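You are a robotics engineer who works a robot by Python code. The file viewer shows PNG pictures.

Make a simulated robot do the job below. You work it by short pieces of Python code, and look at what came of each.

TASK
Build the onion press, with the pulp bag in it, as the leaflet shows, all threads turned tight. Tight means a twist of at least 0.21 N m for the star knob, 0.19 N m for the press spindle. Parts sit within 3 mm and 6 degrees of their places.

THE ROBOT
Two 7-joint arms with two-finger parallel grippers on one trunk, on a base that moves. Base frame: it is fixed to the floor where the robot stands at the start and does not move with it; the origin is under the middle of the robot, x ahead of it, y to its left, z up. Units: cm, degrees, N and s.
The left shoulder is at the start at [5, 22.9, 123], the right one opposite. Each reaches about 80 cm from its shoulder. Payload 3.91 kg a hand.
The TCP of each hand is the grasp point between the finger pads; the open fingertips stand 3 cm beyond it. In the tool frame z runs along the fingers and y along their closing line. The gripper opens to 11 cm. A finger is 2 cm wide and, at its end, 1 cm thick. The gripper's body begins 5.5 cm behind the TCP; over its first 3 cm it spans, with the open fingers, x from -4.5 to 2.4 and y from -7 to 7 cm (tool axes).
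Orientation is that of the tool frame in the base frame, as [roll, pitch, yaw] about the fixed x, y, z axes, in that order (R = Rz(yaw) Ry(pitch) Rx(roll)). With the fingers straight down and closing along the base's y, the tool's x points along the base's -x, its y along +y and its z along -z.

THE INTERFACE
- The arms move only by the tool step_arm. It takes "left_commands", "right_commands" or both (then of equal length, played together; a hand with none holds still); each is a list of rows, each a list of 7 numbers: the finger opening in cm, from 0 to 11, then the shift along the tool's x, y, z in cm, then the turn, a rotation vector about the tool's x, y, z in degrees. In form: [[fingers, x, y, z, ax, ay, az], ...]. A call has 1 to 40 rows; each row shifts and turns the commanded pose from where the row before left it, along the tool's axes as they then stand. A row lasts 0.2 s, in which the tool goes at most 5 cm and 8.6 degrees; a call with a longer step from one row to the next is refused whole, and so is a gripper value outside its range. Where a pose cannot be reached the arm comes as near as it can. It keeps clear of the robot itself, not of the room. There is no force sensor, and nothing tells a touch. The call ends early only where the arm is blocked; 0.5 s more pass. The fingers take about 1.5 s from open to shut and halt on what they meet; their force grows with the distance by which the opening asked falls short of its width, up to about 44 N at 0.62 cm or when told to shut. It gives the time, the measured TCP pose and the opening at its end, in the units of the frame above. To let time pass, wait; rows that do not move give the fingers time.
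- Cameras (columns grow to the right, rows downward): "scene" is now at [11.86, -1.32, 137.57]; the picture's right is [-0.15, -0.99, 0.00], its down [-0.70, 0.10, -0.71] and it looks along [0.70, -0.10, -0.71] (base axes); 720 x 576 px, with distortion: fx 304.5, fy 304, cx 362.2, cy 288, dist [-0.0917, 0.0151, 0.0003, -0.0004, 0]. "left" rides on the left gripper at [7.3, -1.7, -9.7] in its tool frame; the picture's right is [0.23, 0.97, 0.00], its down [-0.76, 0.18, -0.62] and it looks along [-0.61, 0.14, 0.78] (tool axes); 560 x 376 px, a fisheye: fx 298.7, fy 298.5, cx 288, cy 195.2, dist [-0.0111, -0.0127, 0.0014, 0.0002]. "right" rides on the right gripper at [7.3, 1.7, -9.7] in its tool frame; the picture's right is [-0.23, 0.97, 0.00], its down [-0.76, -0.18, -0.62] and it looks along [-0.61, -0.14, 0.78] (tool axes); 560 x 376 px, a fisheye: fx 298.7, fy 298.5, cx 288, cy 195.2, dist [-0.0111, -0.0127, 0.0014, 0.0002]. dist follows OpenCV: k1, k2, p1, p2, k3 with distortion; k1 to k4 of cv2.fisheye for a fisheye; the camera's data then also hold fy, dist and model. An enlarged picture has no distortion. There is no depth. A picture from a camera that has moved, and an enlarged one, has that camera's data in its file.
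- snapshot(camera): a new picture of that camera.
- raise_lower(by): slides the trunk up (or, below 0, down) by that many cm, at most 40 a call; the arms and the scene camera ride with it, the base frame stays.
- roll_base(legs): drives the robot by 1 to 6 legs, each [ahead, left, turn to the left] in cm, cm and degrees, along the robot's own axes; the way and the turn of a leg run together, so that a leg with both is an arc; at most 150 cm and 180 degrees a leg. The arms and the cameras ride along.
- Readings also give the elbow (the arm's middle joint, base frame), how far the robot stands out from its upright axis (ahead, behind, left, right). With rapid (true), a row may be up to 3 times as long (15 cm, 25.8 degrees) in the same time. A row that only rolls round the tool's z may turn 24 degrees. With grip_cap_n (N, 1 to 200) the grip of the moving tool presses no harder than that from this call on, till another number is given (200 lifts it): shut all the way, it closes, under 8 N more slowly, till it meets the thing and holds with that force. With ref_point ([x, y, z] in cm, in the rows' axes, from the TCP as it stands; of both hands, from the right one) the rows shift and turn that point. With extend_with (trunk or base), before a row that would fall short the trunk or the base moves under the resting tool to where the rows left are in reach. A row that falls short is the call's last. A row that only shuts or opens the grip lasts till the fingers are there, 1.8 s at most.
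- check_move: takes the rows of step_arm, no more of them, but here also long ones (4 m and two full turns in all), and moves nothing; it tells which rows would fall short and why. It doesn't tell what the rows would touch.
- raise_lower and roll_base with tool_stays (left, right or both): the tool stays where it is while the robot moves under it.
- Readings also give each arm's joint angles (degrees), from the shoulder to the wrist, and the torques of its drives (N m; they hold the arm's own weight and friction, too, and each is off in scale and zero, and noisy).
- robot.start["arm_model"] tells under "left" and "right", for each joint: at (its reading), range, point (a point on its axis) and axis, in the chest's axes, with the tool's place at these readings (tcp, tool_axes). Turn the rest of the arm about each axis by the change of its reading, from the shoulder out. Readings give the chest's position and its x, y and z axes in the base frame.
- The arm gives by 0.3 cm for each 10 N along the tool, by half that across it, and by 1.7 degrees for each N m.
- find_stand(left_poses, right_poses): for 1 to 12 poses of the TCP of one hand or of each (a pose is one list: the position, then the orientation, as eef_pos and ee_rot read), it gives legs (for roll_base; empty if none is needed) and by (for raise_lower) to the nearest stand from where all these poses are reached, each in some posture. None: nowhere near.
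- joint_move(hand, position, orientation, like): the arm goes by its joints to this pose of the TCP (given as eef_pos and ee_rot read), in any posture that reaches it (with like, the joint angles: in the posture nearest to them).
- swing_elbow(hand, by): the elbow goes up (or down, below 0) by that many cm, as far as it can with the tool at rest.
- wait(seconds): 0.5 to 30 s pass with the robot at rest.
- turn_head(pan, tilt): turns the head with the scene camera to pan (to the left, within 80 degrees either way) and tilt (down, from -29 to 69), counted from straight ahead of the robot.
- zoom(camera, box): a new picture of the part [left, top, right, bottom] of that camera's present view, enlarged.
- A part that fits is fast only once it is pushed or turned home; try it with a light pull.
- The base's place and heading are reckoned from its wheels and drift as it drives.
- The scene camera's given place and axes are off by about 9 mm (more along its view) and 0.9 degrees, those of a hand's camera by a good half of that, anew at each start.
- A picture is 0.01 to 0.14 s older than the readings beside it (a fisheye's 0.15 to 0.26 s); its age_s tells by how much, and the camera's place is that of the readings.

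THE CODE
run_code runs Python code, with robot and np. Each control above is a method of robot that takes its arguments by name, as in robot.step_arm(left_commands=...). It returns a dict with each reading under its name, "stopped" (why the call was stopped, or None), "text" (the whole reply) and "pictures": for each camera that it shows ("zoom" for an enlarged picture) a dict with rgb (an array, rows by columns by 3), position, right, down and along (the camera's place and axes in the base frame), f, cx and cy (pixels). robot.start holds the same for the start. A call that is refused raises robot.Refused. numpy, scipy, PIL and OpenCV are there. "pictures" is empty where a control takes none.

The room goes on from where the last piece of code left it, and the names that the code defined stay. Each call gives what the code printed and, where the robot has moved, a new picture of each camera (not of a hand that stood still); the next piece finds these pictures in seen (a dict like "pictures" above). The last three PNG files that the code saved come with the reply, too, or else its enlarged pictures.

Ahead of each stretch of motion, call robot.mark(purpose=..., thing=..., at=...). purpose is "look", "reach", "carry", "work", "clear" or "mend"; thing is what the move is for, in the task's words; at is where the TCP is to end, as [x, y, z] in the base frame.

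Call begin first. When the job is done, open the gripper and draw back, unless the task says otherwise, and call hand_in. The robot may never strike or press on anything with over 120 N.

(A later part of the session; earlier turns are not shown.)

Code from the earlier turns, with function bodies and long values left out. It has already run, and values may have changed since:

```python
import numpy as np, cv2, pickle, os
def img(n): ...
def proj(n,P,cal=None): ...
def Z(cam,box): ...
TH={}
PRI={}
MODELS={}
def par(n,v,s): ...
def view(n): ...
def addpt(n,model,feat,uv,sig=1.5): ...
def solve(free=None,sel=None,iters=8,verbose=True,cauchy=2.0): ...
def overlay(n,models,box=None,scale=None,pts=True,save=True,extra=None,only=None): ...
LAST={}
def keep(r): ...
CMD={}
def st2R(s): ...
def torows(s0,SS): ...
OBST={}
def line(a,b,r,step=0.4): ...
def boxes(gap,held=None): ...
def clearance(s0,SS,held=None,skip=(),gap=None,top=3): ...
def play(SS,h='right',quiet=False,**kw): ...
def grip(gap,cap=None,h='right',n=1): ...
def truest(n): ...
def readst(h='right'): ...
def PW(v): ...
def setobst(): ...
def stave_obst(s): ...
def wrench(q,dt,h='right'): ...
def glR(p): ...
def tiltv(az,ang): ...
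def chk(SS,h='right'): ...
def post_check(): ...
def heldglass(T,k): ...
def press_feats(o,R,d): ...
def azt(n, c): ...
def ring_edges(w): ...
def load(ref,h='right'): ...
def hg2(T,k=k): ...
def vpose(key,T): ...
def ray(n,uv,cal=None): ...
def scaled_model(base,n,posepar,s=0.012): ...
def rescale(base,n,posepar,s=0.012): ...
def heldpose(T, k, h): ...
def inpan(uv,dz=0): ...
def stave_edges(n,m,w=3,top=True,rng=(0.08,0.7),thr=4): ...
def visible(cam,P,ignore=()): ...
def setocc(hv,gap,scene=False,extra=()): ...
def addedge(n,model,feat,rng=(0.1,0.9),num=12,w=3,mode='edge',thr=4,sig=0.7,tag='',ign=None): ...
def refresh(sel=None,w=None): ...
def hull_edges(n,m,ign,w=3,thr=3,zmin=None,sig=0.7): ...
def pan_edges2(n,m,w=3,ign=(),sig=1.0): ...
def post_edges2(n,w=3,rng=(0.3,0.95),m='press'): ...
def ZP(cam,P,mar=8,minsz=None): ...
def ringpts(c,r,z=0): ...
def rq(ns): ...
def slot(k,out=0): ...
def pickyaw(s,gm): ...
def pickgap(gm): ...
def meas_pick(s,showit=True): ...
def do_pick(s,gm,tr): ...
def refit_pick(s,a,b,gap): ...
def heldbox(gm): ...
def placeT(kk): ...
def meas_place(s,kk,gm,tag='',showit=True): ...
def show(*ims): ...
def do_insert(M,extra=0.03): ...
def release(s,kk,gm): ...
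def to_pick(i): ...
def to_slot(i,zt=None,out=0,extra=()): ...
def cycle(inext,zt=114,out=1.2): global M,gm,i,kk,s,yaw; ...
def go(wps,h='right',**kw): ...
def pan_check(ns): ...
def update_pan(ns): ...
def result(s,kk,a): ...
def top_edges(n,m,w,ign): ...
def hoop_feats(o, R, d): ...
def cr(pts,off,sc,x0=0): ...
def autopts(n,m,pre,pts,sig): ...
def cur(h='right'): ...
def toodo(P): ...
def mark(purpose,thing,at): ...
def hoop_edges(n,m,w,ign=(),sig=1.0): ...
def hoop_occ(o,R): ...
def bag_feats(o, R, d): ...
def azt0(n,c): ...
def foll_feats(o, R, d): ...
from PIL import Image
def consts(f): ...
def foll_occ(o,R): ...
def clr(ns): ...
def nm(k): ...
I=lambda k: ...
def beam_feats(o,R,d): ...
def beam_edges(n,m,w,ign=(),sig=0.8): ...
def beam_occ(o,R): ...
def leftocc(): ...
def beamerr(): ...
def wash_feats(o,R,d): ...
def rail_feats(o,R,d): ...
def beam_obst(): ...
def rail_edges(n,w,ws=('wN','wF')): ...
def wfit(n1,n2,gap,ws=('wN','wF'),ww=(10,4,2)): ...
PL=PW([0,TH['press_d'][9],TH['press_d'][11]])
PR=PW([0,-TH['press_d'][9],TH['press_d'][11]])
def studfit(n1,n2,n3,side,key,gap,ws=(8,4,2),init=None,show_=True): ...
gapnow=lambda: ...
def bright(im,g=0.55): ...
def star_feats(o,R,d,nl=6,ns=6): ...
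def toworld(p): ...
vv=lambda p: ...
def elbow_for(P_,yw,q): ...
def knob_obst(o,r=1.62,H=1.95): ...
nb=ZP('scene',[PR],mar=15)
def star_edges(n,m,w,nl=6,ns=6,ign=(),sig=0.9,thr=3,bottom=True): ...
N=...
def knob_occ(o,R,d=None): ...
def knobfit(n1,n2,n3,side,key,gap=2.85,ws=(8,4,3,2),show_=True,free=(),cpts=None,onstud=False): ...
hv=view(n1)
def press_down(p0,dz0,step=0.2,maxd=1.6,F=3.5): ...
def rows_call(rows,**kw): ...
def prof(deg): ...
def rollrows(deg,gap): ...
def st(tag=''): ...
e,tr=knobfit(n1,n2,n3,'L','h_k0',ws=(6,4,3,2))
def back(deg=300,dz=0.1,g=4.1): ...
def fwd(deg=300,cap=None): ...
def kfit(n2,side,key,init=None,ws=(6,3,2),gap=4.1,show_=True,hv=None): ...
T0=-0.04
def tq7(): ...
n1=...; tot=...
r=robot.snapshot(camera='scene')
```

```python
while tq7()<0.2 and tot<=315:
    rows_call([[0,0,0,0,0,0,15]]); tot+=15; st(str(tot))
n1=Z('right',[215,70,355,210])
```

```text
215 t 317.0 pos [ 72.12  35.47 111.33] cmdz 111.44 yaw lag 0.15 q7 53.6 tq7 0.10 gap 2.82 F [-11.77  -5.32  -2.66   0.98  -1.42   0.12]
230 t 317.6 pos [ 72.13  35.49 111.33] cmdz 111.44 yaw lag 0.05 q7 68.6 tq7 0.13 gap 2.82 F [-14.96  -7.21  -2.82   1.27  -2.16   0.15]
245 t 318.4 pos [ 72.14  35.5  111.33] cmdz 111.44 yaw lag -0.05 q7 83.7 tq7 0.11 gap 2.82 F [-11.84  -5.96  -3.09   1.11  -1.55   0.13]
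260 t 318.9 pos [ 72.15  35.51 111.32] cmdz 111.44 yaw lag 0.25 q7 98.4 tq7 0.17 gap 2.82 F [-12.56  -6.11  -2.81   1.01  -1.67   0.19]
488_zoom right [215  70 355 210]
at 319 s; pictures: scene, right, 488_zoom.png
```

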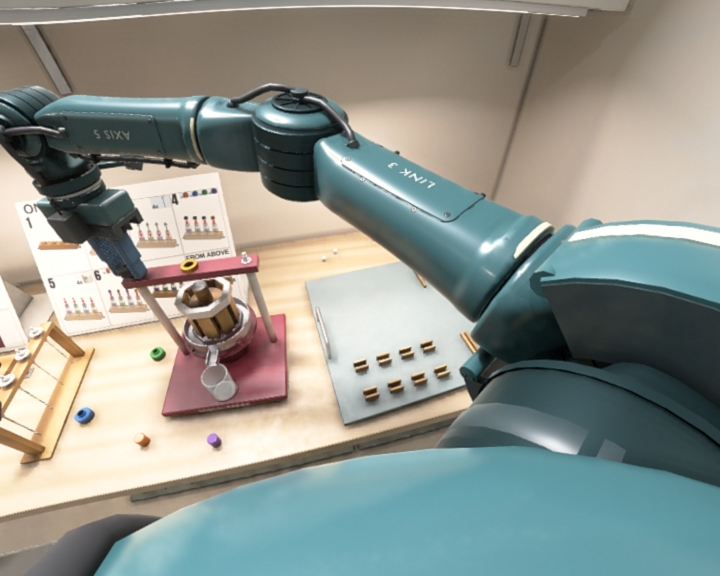

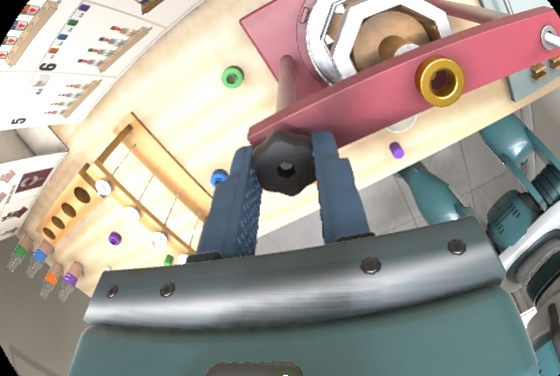

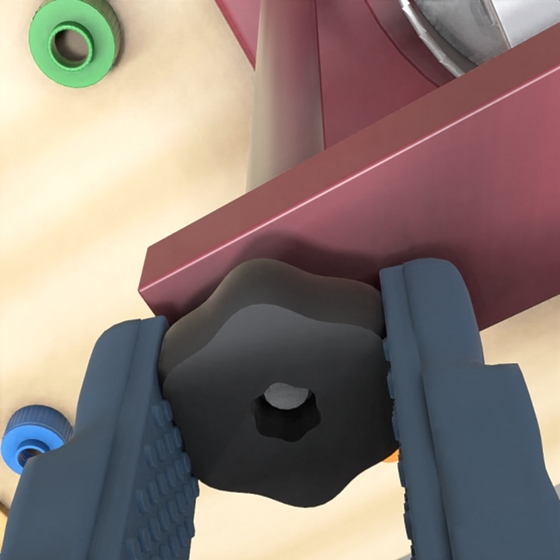

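```python
while tq7()<0.33 and tot<=312:
    rows_call([[0,0,0,0,0,0,15]]); tot+=15; st(str(tot))
n1=Z('right',[215,70,355,210]); print(LAST["right joints allow a turn about the tool's z of"])
```

```text
275 t 319.6 pos [ 72.16  35.51 111.32] cmdz 111.44 yaw lag 0.45 q7 113.4 tq7 0.16 gap 2.85 F [-7.59 -1.76 -1.52  0.45 -1.07  0.18]
290 t 320.2 pos [ 72.12  35.41 111.41] cmdz 111.44 yaw lag 0.25 q7 128.3 tq7 0.27 gap 2.87 F [-9.8  -1.74 -2.21  0.73 -1.39  0.3 ]
305 t 320.8 pos [ 72.14  35.36 111.41] cmdz 111.44 yaw lag 0.35 q7 143.3 tq7 0.29 gap 2.91 F [-5.67 -1.56 -1.83  0.52 -0.86  0.31]
320 t 321.6 pos [ 72.13  35.43 111.4 ] cmdz 111.44 yaw lag 0.05 q7 158.3 tq7 0.23 gap 3.03 F [-15.92  -6.31  -2.82   1.28  -2.48   0.25]
494_zoom right [215  70 355 210]
[10.0, -330.0]
at 322 s; pictures: scene, right, 494_zoom.png
```

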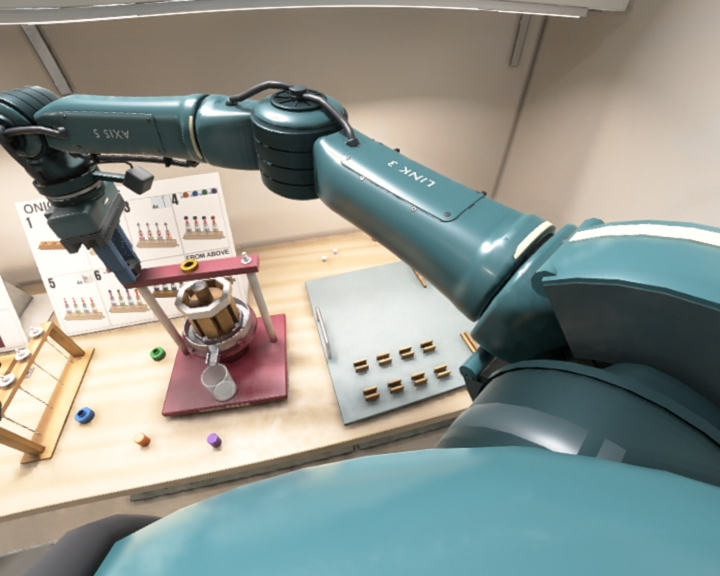

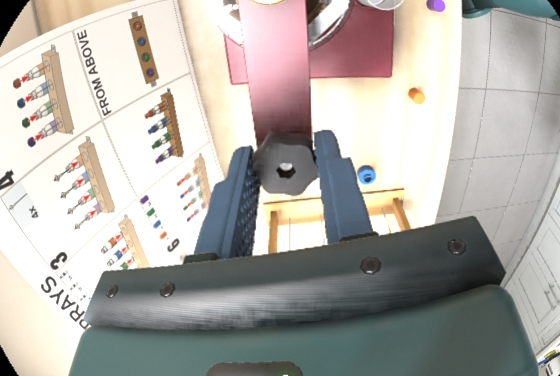

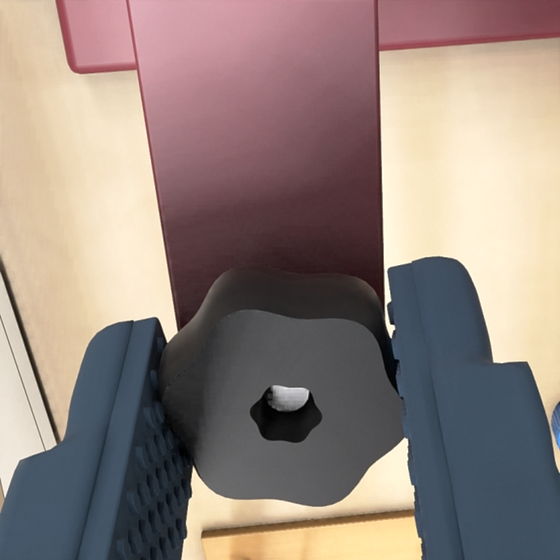

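```python
def lagfit(n1,gap,key,inits=(-25,-12,0,12,25),d='knob_d',nl=6,z=1.5,show_=True):
    hv=view(n1); best=None
    par(key,[0,0,z,0,0,0],[.1,.1,.3,30,.5,.5]); m='m_'+key; MODELS[m]=lambda T,k=hv: star_feats(*heldpose(T,k,key),T[d],nl)
    A=img(n1).astype(float).mean(2)
    from scipy.ndimage import gaussian_gradient_magnitude as ggm, map_coordinates as mc
    G=ggm(A,1.5); sc=[]
    for a in np.arange(-180/nl,180/nl,1.):
        TH[key][3]=a; F=MODELS[m](TH); U=proj(n1,np.array([F['t%d'%i][1] for i in range(nl*6)])); sc.append((np.minimum(mc(G,U[:,::-1].T,order=1),6).sum(),a))
    TH[key][3]=max(sc)[1]; PRI[key][0][3]=TH[key][3]
    for w in (8,4,3):
        clr([n1]); setocc(hv,gap); N=star_edges(n1,m,w,nl=nl); solve(free=[key],verbose=False,iters=4)
    print(N,key,TH[key])
    if show_: show(bright(overlay(n1,[m],save=False),.6))
    return TH[key][3]
n1=Z('right',[215,70,355,210])
lag=lagfit(n1,3.03,'lag1',z=1.42)
```

```text
496_zoom right [215  70 355 210]
42 lag1 [ 0.08   0.006  1.31  10.618  0.124  0.044]
at 322 s; pictures: ov119.png
```

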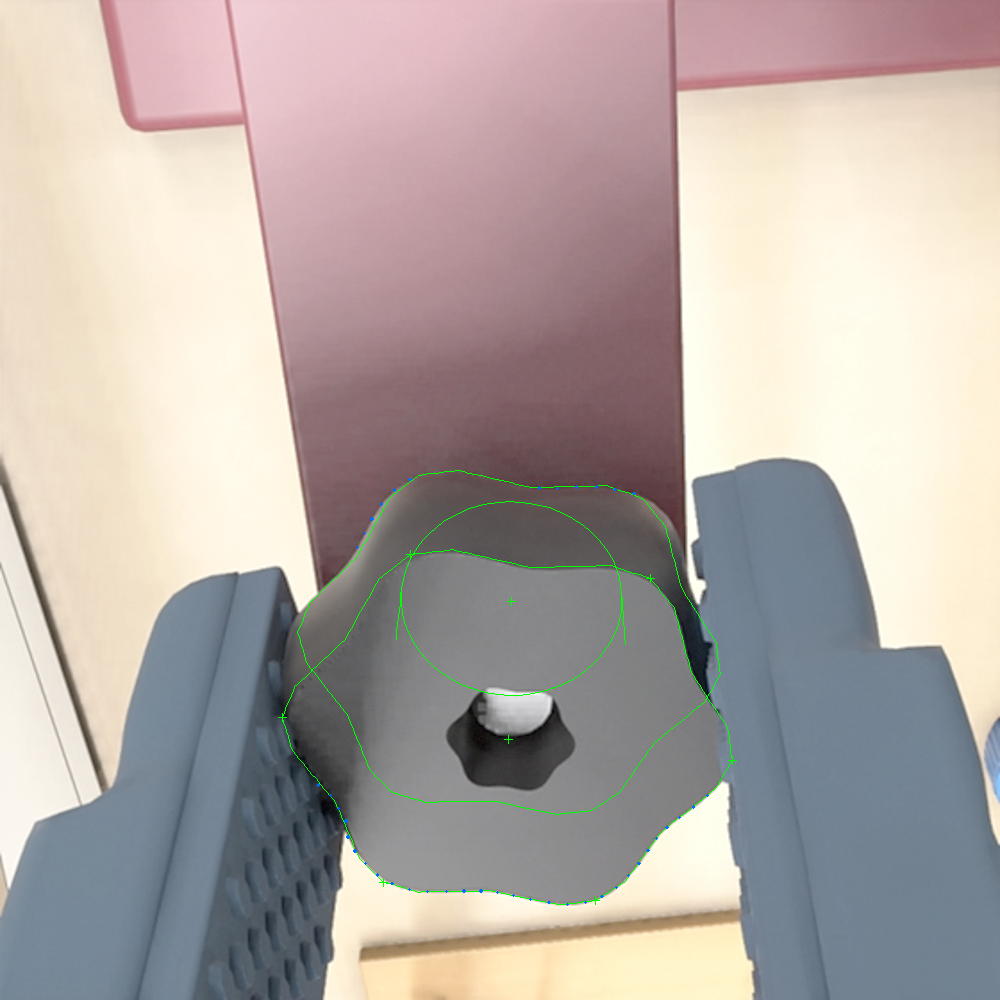

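```python
back(60+lag,dz=0.0); st('back')
rows_call([[0,0,0,0,0,0,0],[0,0,0,0,0,0,10]],grip_cap_n=24); tot=10; st(str(tot))
while LAST['right_joint torques'][6]<0.33 and tot<=60:
    rows_call([[0,0,0,0,0,0,10]]); tot+=10; st(str(tot))
n1=Z('right',[215,70,355,210]); lag2=lagfit(n1,gapnow(),'lag2',z=1.35)
```

```text
back t 323.3 pos [ 72.25  35.45 111.52] cmdz 111.44 yaw lag 0.23 q7 87.8 tq7 -0.06 gap 4.13 F [-7.34 -3.21 -0.75  0.55 -1.42 -0.04]
10 t 324.7 pos [ 72.22  35.43 111.51] cmdz 111.44 yaw lag 0.63 q7 97.6 tq7 0.38 gap 2.75 F [-11.64  -6.47  -1.96   1.09  -2.35   0.41]
499_zoom right [215  70 355 210]
36 lag2 [-0.034 -0.007  1.402  1.407  0.193  0.072]
at 325 s; pictures: scene, right, ov120.png
```

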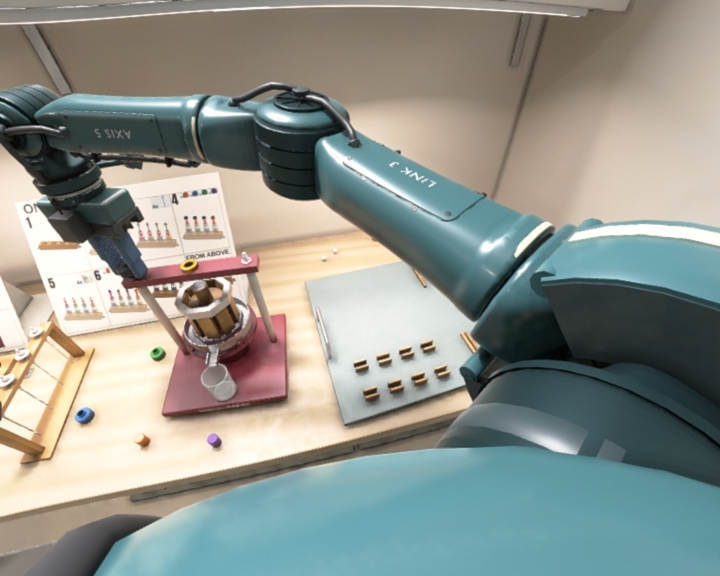

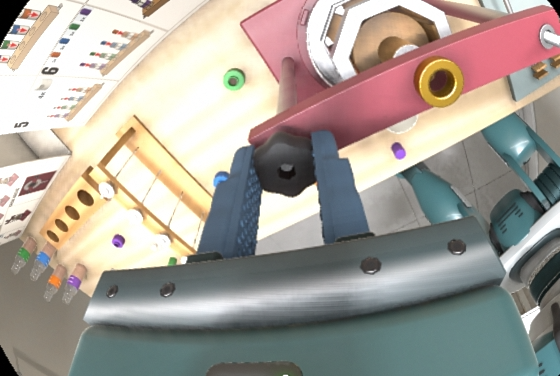

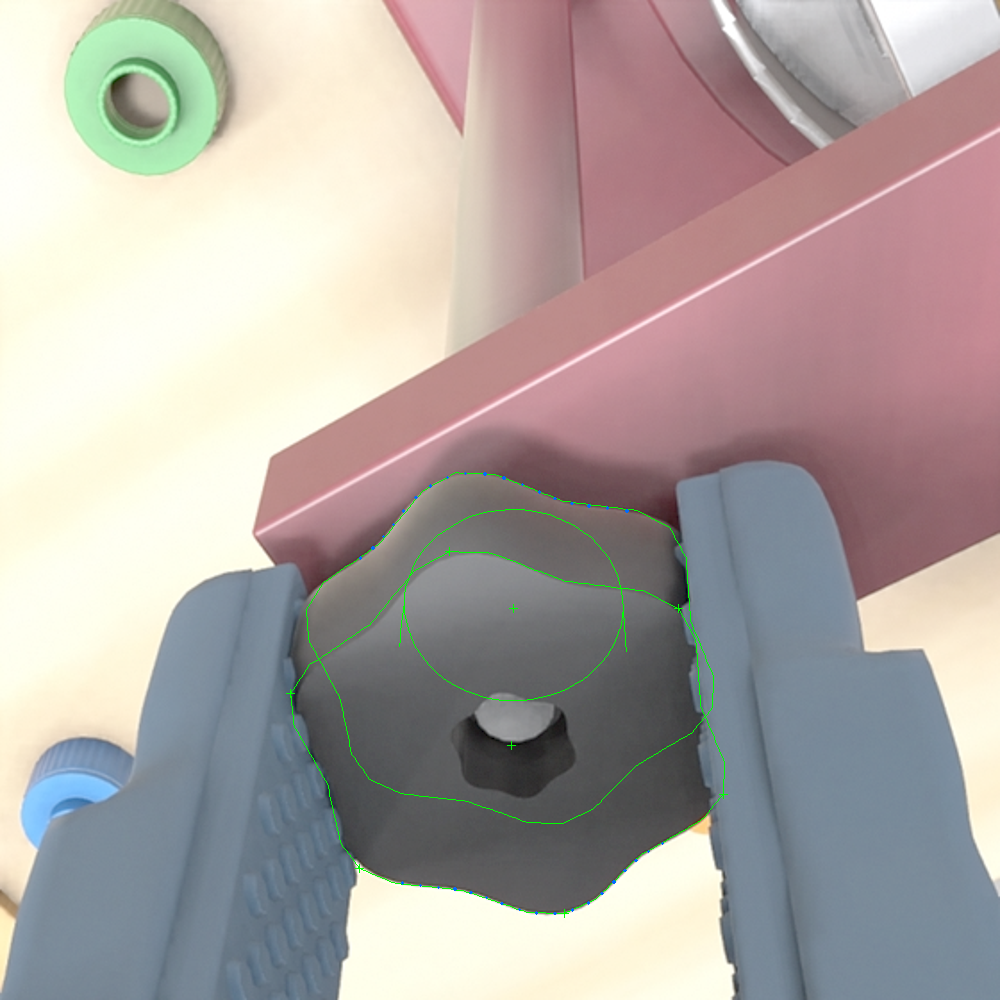

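```python
c=CMD['right'].copy(); k=TH['k1']; print(c)
OBST['kL']=knob_obst([PL[0],PL[1],110.0])
mark('clear','star knob',[c[0],c[1],114.5])
grip(4.3)
mark('reach','star knob',[k[0],k[1],89.7])
wp=[dict(p=[c[0],c[1],114.6],b=1.2),dict(p=[61,14,114],b=7,yaw=c[3]+35),dict(p=[k[0]+.8,k[1]+4,98],yaw=-96,gap=4.4,b=3),dict(p=[k[0]+.05,k[1]+.05,92.0],yaw=-94.6)]
go(wp,minc=0.25)
n1=Z('right',[215,70,355,210]); n3=Z('right',[150,0,430,280]); nb=ZP('scene',[PL],mar=15); nsp=Z('right',[400,130,560,330])
hv=view(n1); PRI[hv][1][:]=[.1]*6
for w in (14,6,3,3):
    clr([n1]); setocc(hv,4.35); N=star_edges(n1,'k1',w); solve(free=[hv,'k1'],verbose=False,iters=4)
tr=truest(n1); print(N,TH['k1'],tr,CMD['right'])
kfit(nb,'L','kL_4',(110.0,45-318+300),hv=hv)
show(bright(overlay(n1,['k1'],save=False)),bright(Image.fromarray(img(nsp))))
```

```text
[  72.088   35.428  111.44  -214.382    0.       0.       0.   ]
t 325.3 pos [ 72.233  35.422 111.51 ] yaw 145.65 zaxis [ 0.003 -0.002 -1.   ] gap 4.31 q [97.9, 1.5, -90.2, 46.9, -84.4, 95.5, 98.2] tq [16.44, 0.01, 5.1, -0.36, 0.02, -0.06, 0.0] chest z 123.21 
rows 26 clearance [(('beamP', 'tip+'), (0.49, 0.0)), (('kL', 'tip-'), (0.55, 1.0)), (('kL', 'tip+'), (0.56, 1.0))]
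t 331.2 pos [ 48.737 -39.537  92.22 ] yaw -94.65 zaxis [ 0.003 -0.004 -1.   ] gap 4.31 q [90.0, 124.2, -109.7, 93.6, -91.5, 70.1, -97.4] tq [-2.39, -0.64, 6.53, 0.19, 0.02, -0.17, -0.01] chest z 122.02 
Traceback (most recent call last):
  File "code153", line 7, in <module>
    go(wp,minc=0.25)
    ~~^^^^^^^^^^^^^^
  File "code66", line 8, in go
    return _go2(wps,h,**kw)
  File "code50", line 12, in go
    if np.linalg.norm(e)>kw.get('tol',0.35): raise RuntimeError('ended off target by %s'%e)
                                             ^^^^^^^^^^^^^^^^^^^^^^^^^^^^^^^^^^^^^^^^^^^^^^
RuntimeError: ended off target by [-0.315 -0.102  0.22 ]
at 331 s; pictures: scene, right
```

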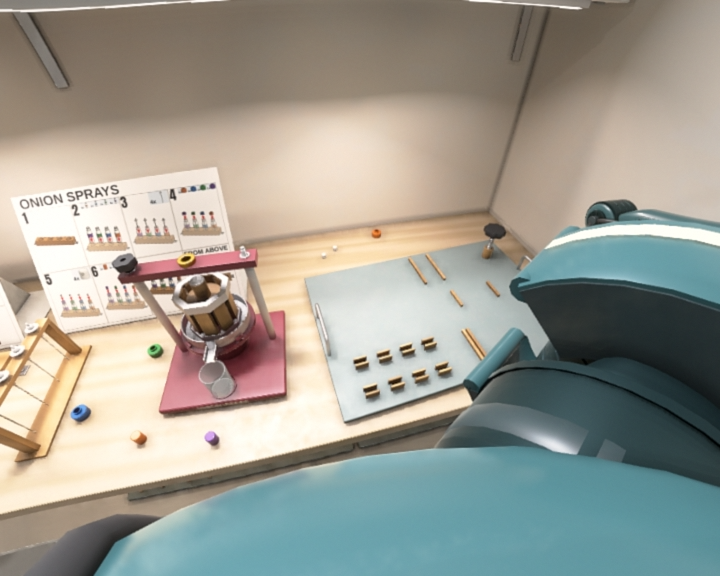

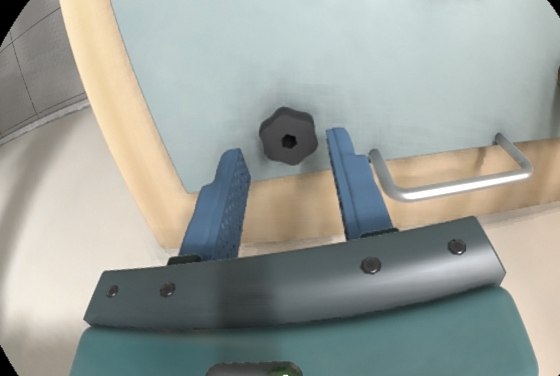

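```python
el=toworld(LAST['right_elbow']); print(el,vv(el))
n1=Z('right',[215,70,355,210]); n3=Z('right',[150,0,430,280]); nb=ZP('scene',[PL],mar=15); nsp=Z('right',[470,20,560,150])
hv=view(n1); PRI[hv][1][:]=[.1]*6
for w in (14,6,3,3):
    clr([n1]); setocc(hv,4.35); N=star_edges(n1,'k1',w); solve(free=[hv,'k1'],verbose=False,iters=4)
tr=truest(n1); print(N,TH['k1'],tr,CMD['right'])
kfit(nb,'L','kL_4',(110.0,45-318+300),hv=hv)
show(bright(overlay(n1,['k1'],save=False)),bright(Image.fromarray(img(nsp))))
```

```text
[ 21.988 -31.677 121.37 ] -27.420325763420237
505_zoom right [215  70 355 210]
506_zoom right [150   0 430 280]
507_zoom scene [ 75. 213. 175. 313.]
508_zoom right [470  20 560 150]
50 [ 48.997 -39.462  88.226  24.841   0.004  -0.006] [ 48.806 -39.651  92.155 -94.788  -0.271  -0.24 ] [ 49.052 -39.435  92.    -94.6     0.      0.      4.4  ]
48 54 kL_4 [ 72.037  35.467 110.014  27.124   0.035  -0.17 ]
at 331 s; pictures: ov121.png, ov122.png
```

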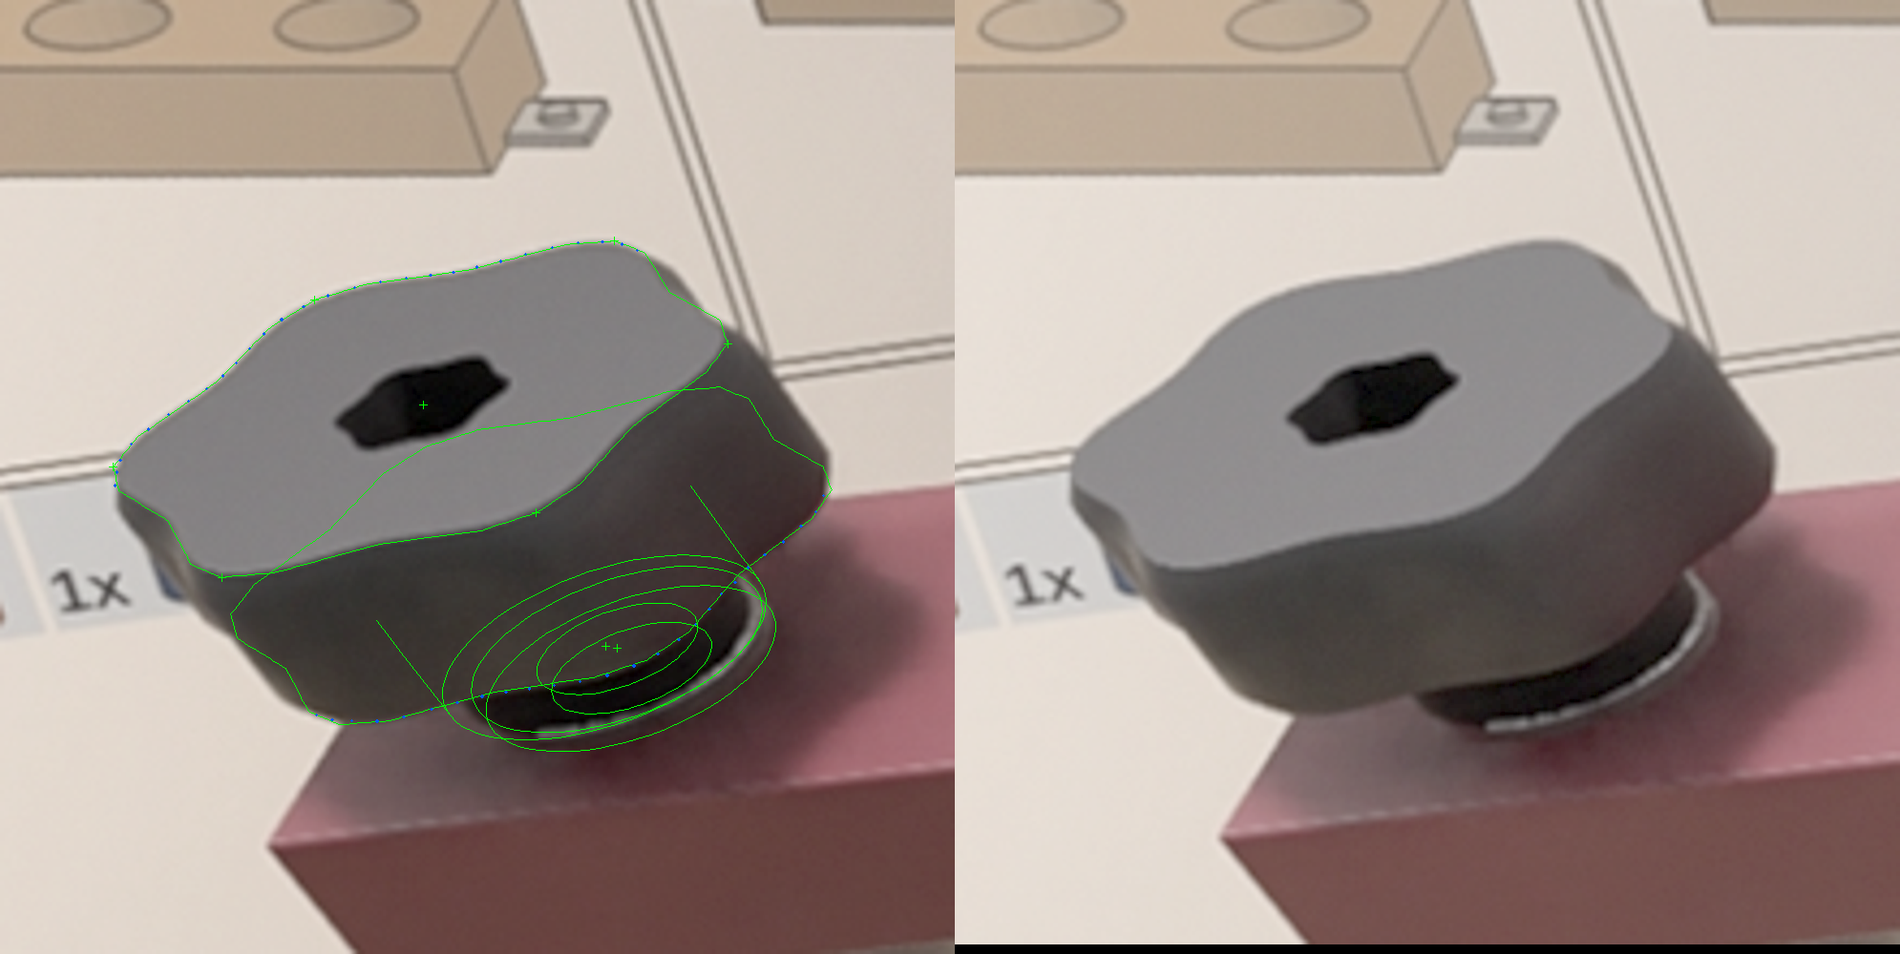

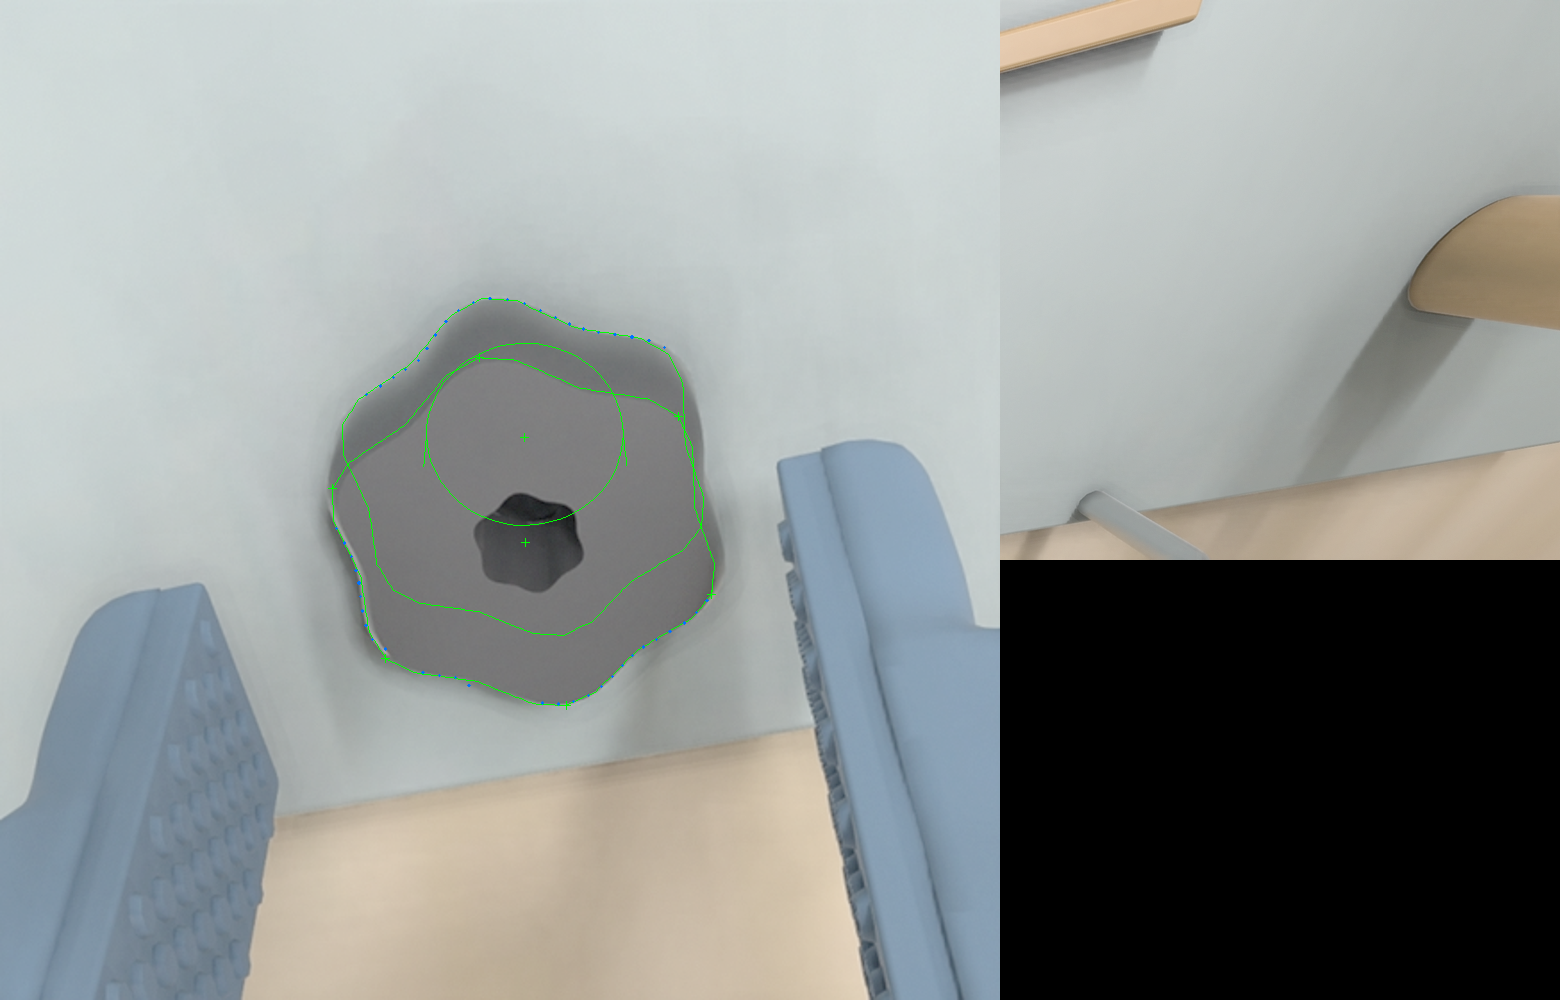

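```python
ref=dict(LAST); k=TH['k1']; c=CMD['right'].copy()
tgt=np.array([k[0],k[1],k[2]+1.5])+(c[:3]-tr[:3])*0.7
go([dict(p=tgt+[0,0,1.5],b=.4,yaw=c[3]+(k[3]-120)-tr[3]),dict(p=tgt)],v=1.0,skip=('k1',),settle=2,tol=.6)
print(load(ref))
n1=Z('right',[215,70,355,210]); hv=view(n1); PRI[hv][1][:]=[.1]*6
for w in (14,6,3,3):
    clr([n1]); setocc(hv,4.35); N=star_edges(n1,'k1',w); solve(free=[hv],verbose=False,iters=4)
tr=truest(n1); print(N,TH['k1'],tr,CMD['right'])
show(bright(overlay(n1,['k1'],save=False)))
```

```text
rows 3 clearance [(('spindle', 'body'), (12.56, 3.0)), (('spindle', 'fing+'), (14.66, 2.0)), (('spindle', 'cam'), (14.96, 3.0))]
t 332.3 pos [ 49.118 -39.348  89.8  ] yaw -95.25 zaxis [ 0.003 -0.004 -1.   ] gap 4.31 q [90.7, 121.5, -116.0, 91.3, -91.2, 64.4, -96.5] tq [-1.74, 0.08, 6.78, 0.63, -0.03, -0.06, -0.06] chest z 122.71 
[ 1.983 -2.495 -2.154  0.332  0.658 -0.045]
511_zoom right [215  70 355 210]
54 [ 48.997 -39.462  88.226  24.841   0.004  -0.006] [ 49.051 -39.404  89.817 -95.203  -0.208  -0.259] [ 49.169 -39.311  89.617 -94.971   0.      0.      4.4  ]
at 332 s; pictures: scene, right, ov123.png
```

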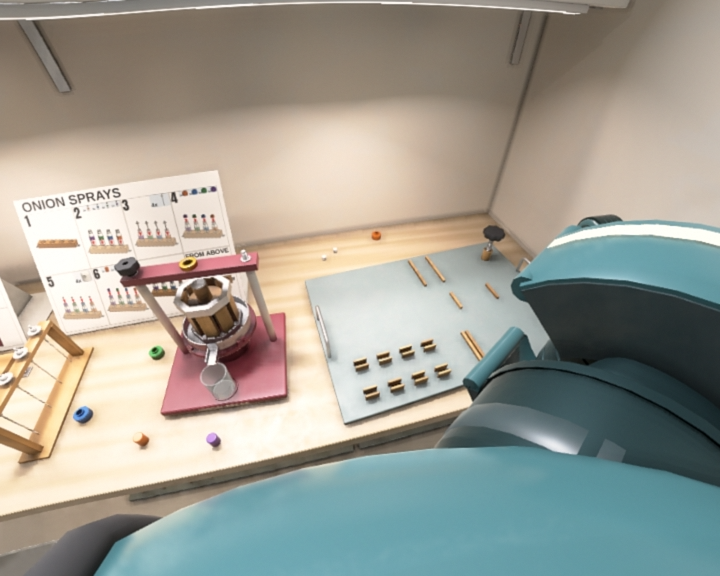

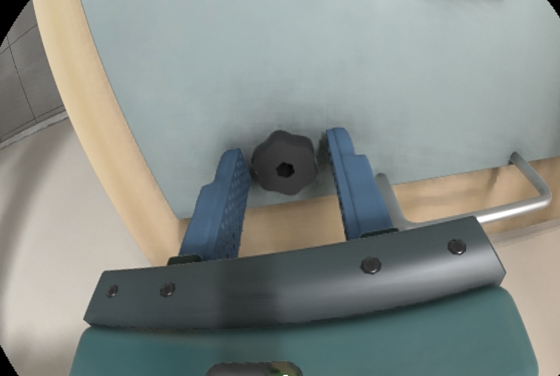

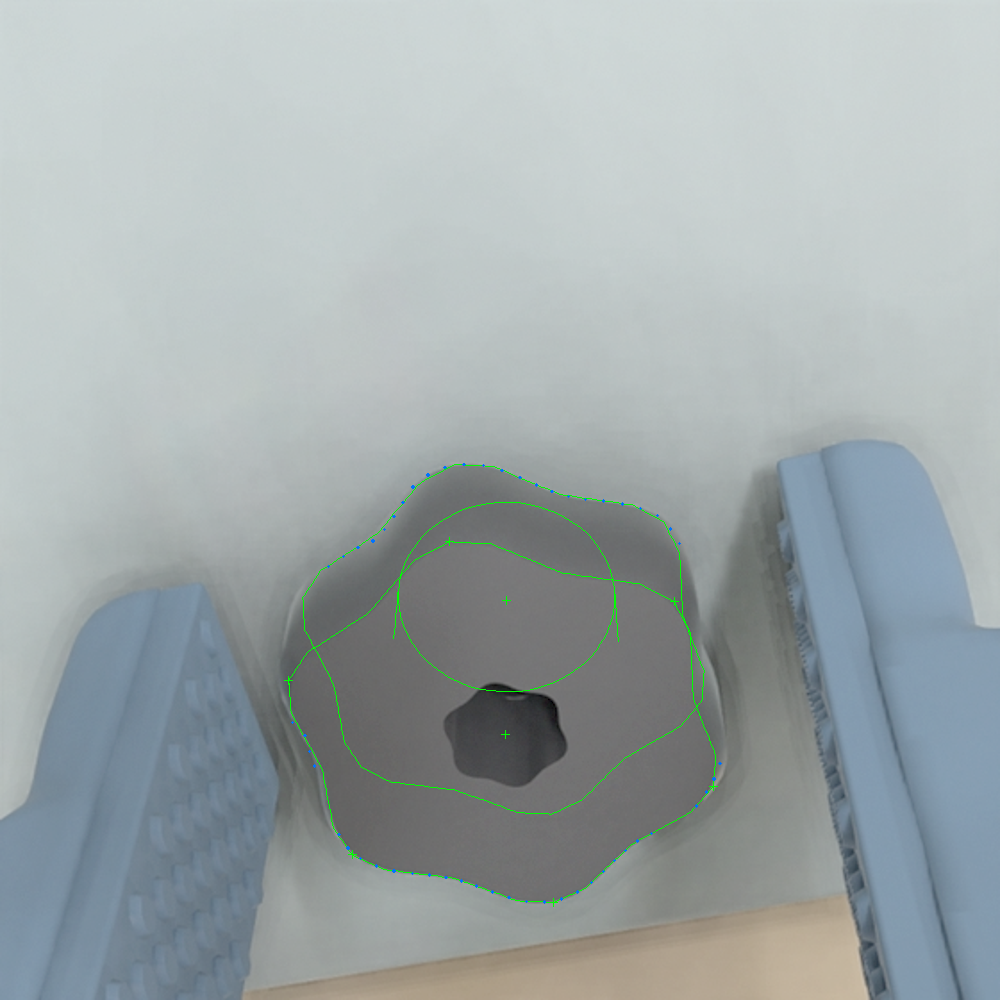

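```python
grip(0,cap=24); assert 2.6<gapnow()<3.0
OBST.pop('k1'); c=CMD['right'].copy()
mark('carry','star knob',[PR[0],PR[1],112.1])
HK=([-1.65,-1.5,1.4],[1.65,1.5,3.6])
wp=[dict(p=[c[0],c[1],95],b=3),dict(p=[58,-8,111],b=7,yaw=-10),dict(p=[65,12,115.1],yaw=48,b=3),dict(p=[PR[0]+.08,PR[1]-.03,114.9],yaw=56,b=0.9),dict(p=[PR[0]+.08,PR[1]-.03,113.6])]
go(wp,held=HK,hgap=2.9,minc=0.3,v=4.0,tol=0.5)
n1=Z('right',[215,70,355,210]); n2=ZP('scene',[PR],mar=15); n3=Z('right',[150,0,430,280])
print(LAST["right joints allow a turn about the tool's z of"])
par('h_k1',[0,0,1.58,0,0,0],[.2,.05,.3,5,1,1.5])
hv=view(n1); MODELS['tmp']=lambda T: star_feats(*heldpose(T,hv,'h_k1'),T['knob_d'])
show(*[bright(overlay(n,['tmp','beam1','press','wR1'],save=False),.7) for n in (n1,n2)])
```

```text
t 333.6 pos [ 49.128 -39.348  89.81 ] yaw -95.25 zaxis [ 0.005 -0.004 -1.   ] gap 2.79 q [90.7, 121.6, -115.9, 91.3, -91.2, 64.4, -96.5] tq [-1.89, -0.13, 6.63, 0.49, 0.02, -0.11, -0.04] chest z 122.71 
rows 26 clearance [(('postR', 'held'), (0.57, 26.0)), (('postR', 'tip+'), (1.7, 26.0)), (('postR', 'tip-'), (1.81, 26.0))]
t 339.3 pos [ 68.138  18.302 113.73 ] yaw 55.75 zaxis [-0.002  0.003 -1.   ] gap 2.79 q [96.9, 37.0, -82.0, 91.9, -83.8, 101.8, -161.5] tq [13.75, 0.06, 7.12, 0.24, 0.01, -0.09, -0.02] chest z 122.87 
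516_zoom right [215  70 355 210]
517_zoom scene [193. 202. 293. 302.]
518_zoom right [150   0 430 280]
[340.0, -10.0]
at 339 s; pictures: scene, right, ov124.png
```

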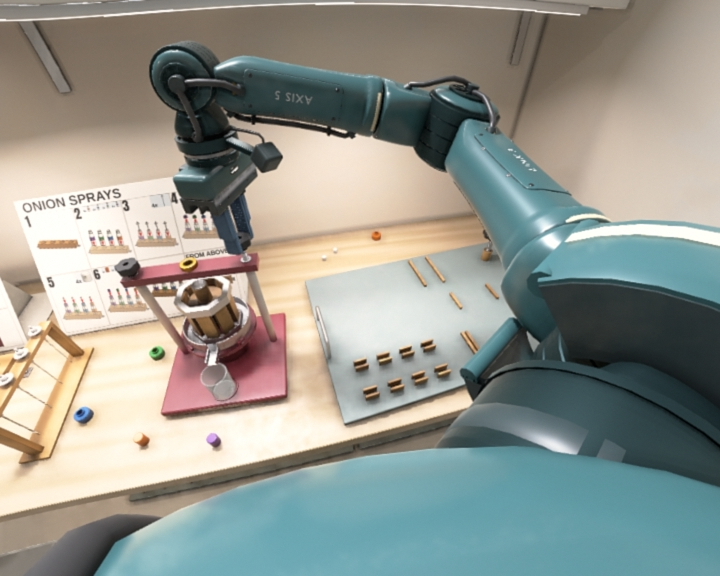

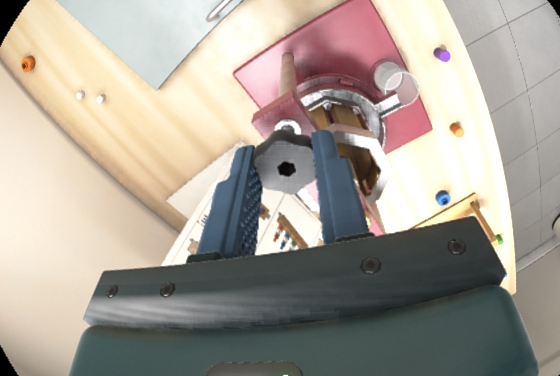

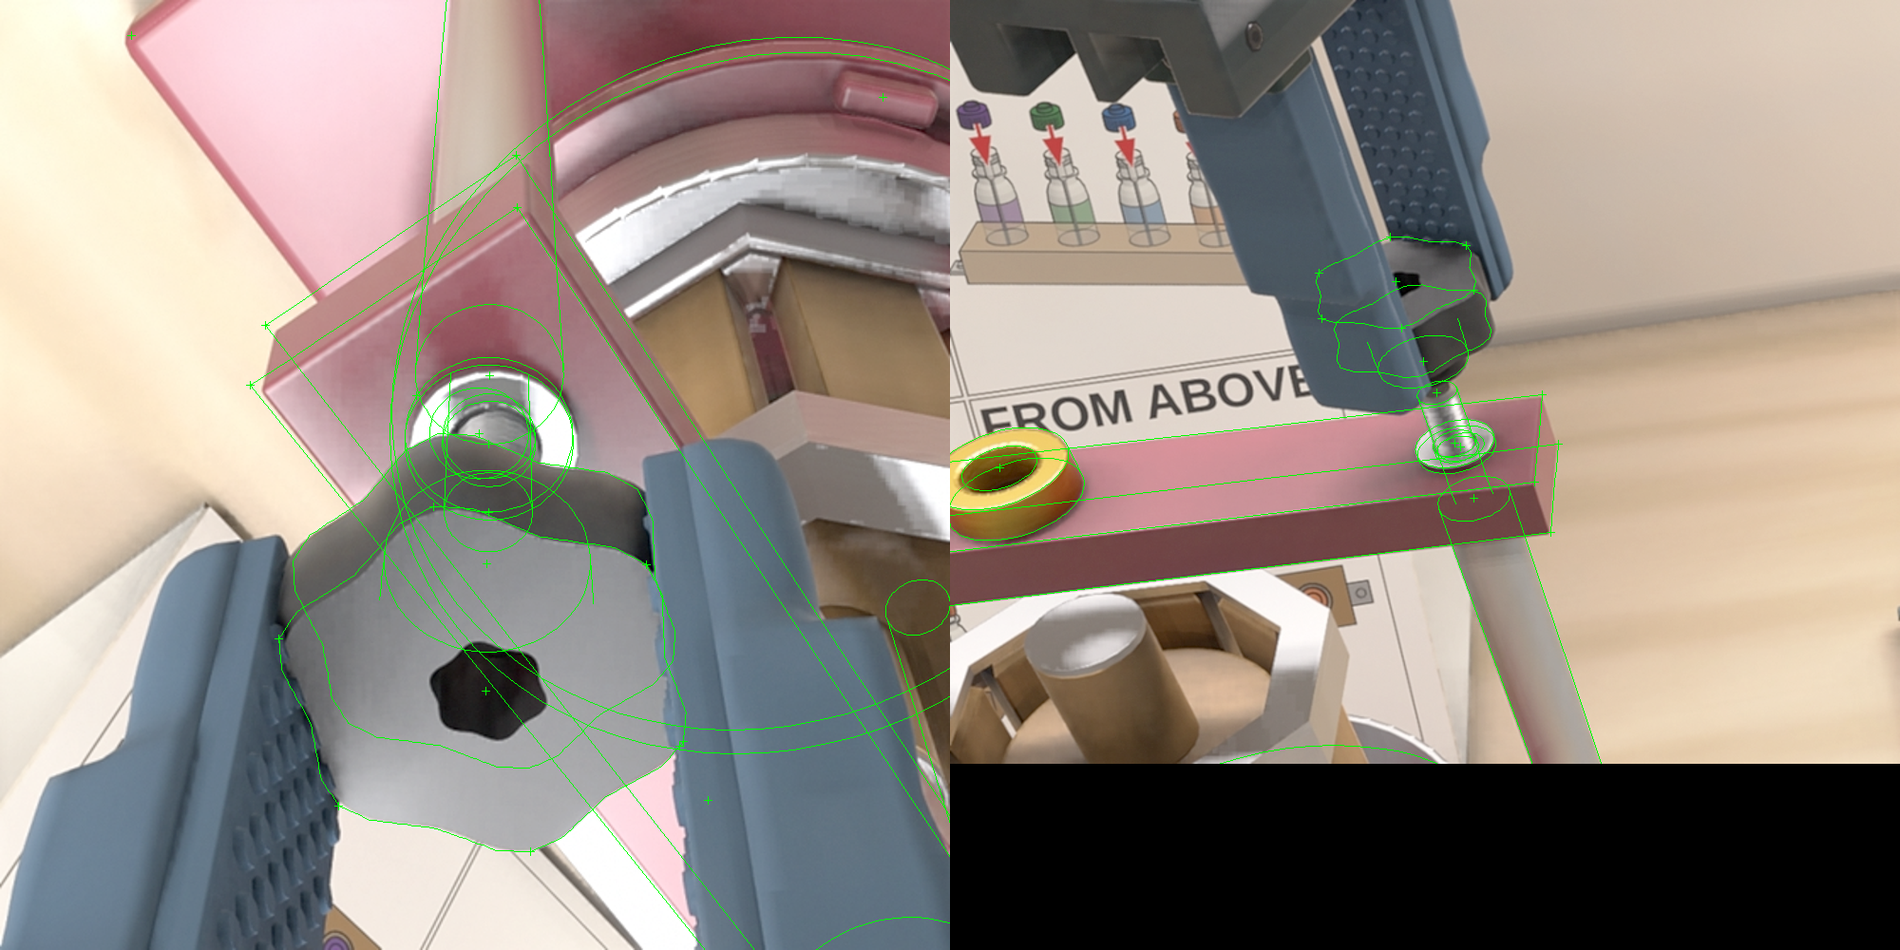

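```python
s=560/950; PRI[hv][1][:]=[.1]*6
addpt(n1,'beam1','tBR',(263*s,392*s),1); addpt(n1,'beam1','tFR',(527*s,213*s),1.5); addpt(n1,'beam1','bBR',(277*s,326*s),1.5); addpt(n1,'wR1','c',(492*s,448*s),2)
solve(free=[hv],verbose=False,iters=4); print(TH[hv],truest(n1))
e,tr=knobfit(n1,n2,n3,'R','h_k1',gap=2.79,ws=(4,3,3,2),cpts=[(n1,(488.5*s,691*s))])
```

```text
[ 0.011 -0.106  0.038 -0.025 -0.017 -0.019] [ 67.996  18.269 113.751  55.599   0.112   0.061]
[(50, 40), (91, 0), (97, 43)] h [-0.034  0.012  1.625  0.022 -0.653  0.74 ] bottom-studtop [ 0.061 -0.048  0.704] axis [-0.     0.015  1.   ] beam1 [ 70.023  26.817 107.909 -13.61   -0.108   0.075]
true [ 67.971  18.285 113.694  55.68    0.142   0.113] cmd [ 67.996  18.313 113.6    56.      0.      0.      0.   ]
at 339 s; pictures: ov125.png
```

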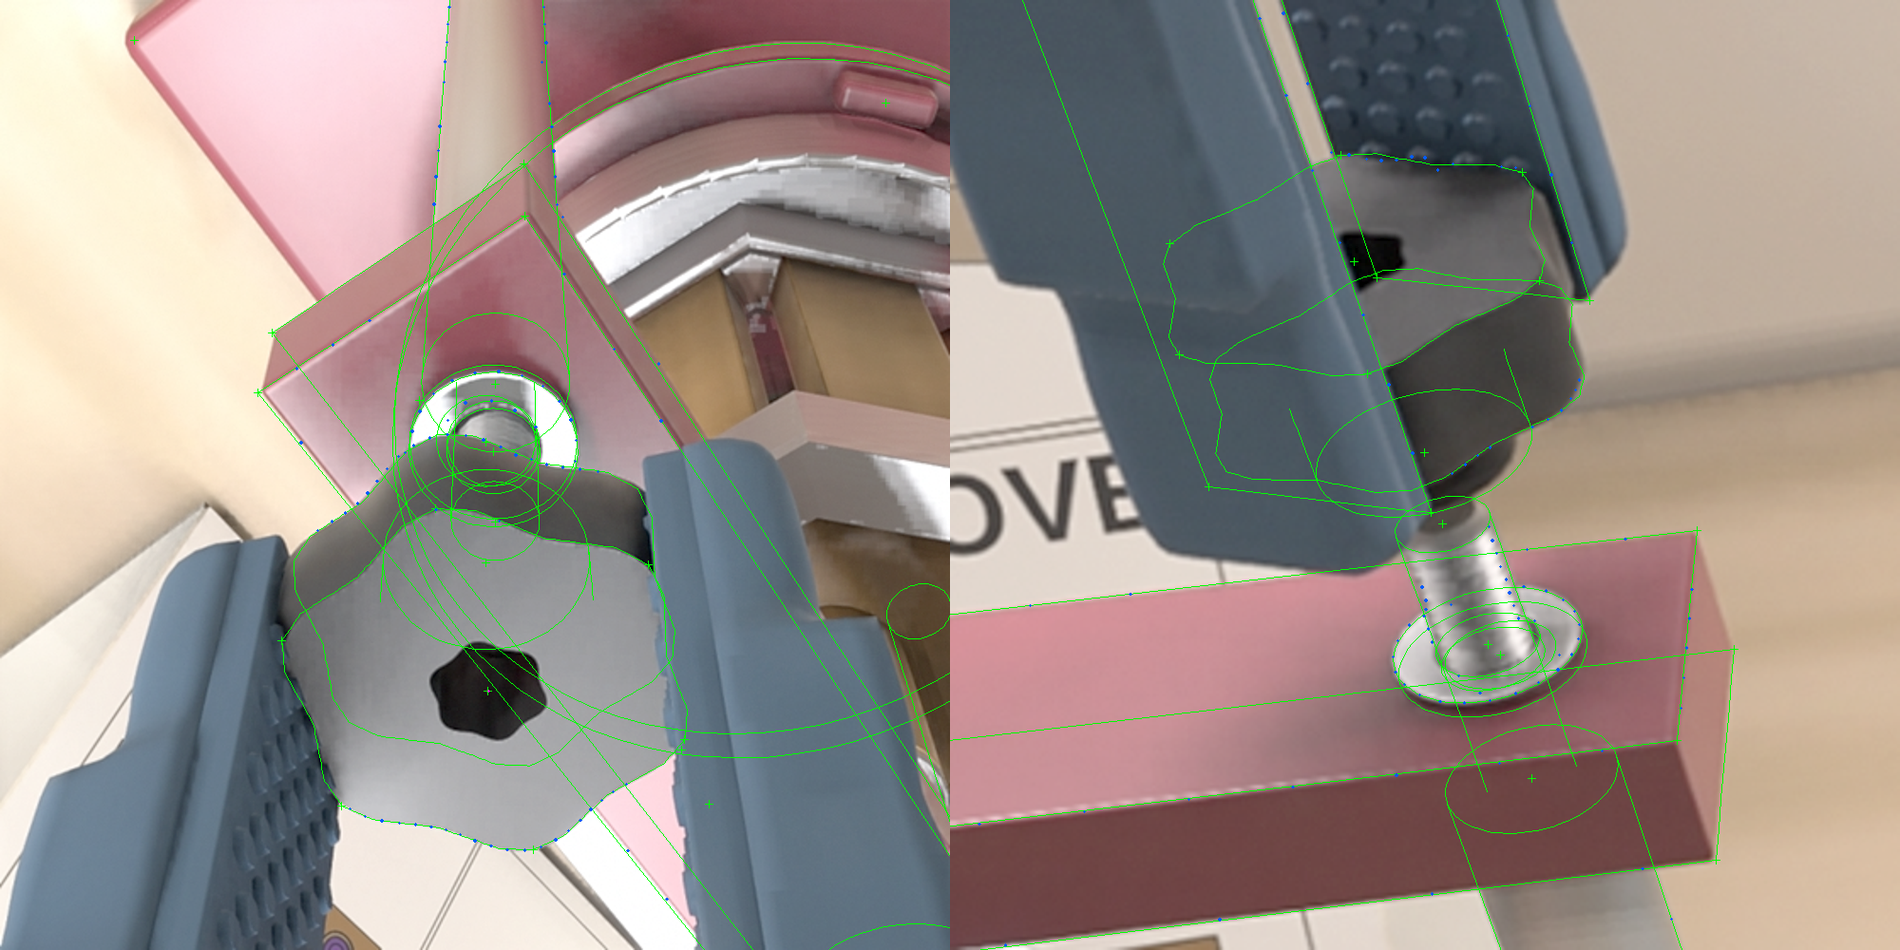

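```python
ref=dict(LAST); c=CMD['right'].copy(); p0=c[:3]-[e[0],e[1]+0.01,0]
go([dict(p=p0-[0,0,0.3],b=.1),dict(p=p0-[0,0,e[2]+0.35])],v=0.4,check=False,settle=0,tol=0.8); w=load(ref); print(w.round(2))
assert w[2]<4
go([dict(p=p0-[0,0,e[2]+0.98])],v=0.4,check=False,settle=0,tol=0.8); w=load(ref); print(w.round(2))
assert 1.5<w[2]<14
mark('work','star knob',[PR[0],PR[1],111.6])
rows_call(rollrows(300,0)); st('stroke 1')
assert abs(tq7())<0.12
back(); st('back')
n2=ZP('scene',[PR],mar=15); n1=Z('right',[215,70,355,210]); kfit(n2,'R','kR_0',(110.42,56),hv=view(n1))
```

```text
t 340.3 pos [ 67.948  18.253 112.73 ] yaw 55.75 zaxis [-0.002  0.003 -1.   ] gap 2.79 q [95.9, 37.3, -82.4, 92.5, -84.6, 100.8, -161.4] tq [13.47, 0.23, 6.99, -0.36, -0.17, -0.12, -0.07] chest z 122.87 
[-2.81  0.14  0.36  0.01 -0.36 -0.05]
t 340.8 pos [ 67.988  18.333 112.22 ] yaw 55.75 zaxis [-0.002  0.003 -1.   ] gap 2.78 q [95.3, 37.5, -82.6, 92.9, -84.9, 100.3, -161.3] tq [11.71, -0.09, 5.92, -0.24, -0.3, -0.29, -0.09] chest z 122.87 
[-3.31 -0.56  4.64  0.   -0.27 -0.08]
stroke 1 t 344.1 pos [ 67.95  18.25 112.08] cmdz 111.92 yaw lag -0.45 q7 137.7 tq7 0.00 gap 2.80 F [-7.43 -4.07  1.7   0.67 -1.23  0.05]
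back t 347.7 pos [ 68.04  18.33 111.93] cmdz 111.82 yaw lag 0.05 q7 -161.7 tq7 -0.05 gap 4.09 F [-2.49 -2.22  0.03  0.38 -0.39 -0.03]
524_zoom scene [193. 202. 293. 302.]
525_zoom right [215  70 355 210]
54 30 kR_0 [ 67.916  18.341 110.447  56.005  -0.002  -0.075]
at 348 s; pictures: scene, right, ov126.png
```

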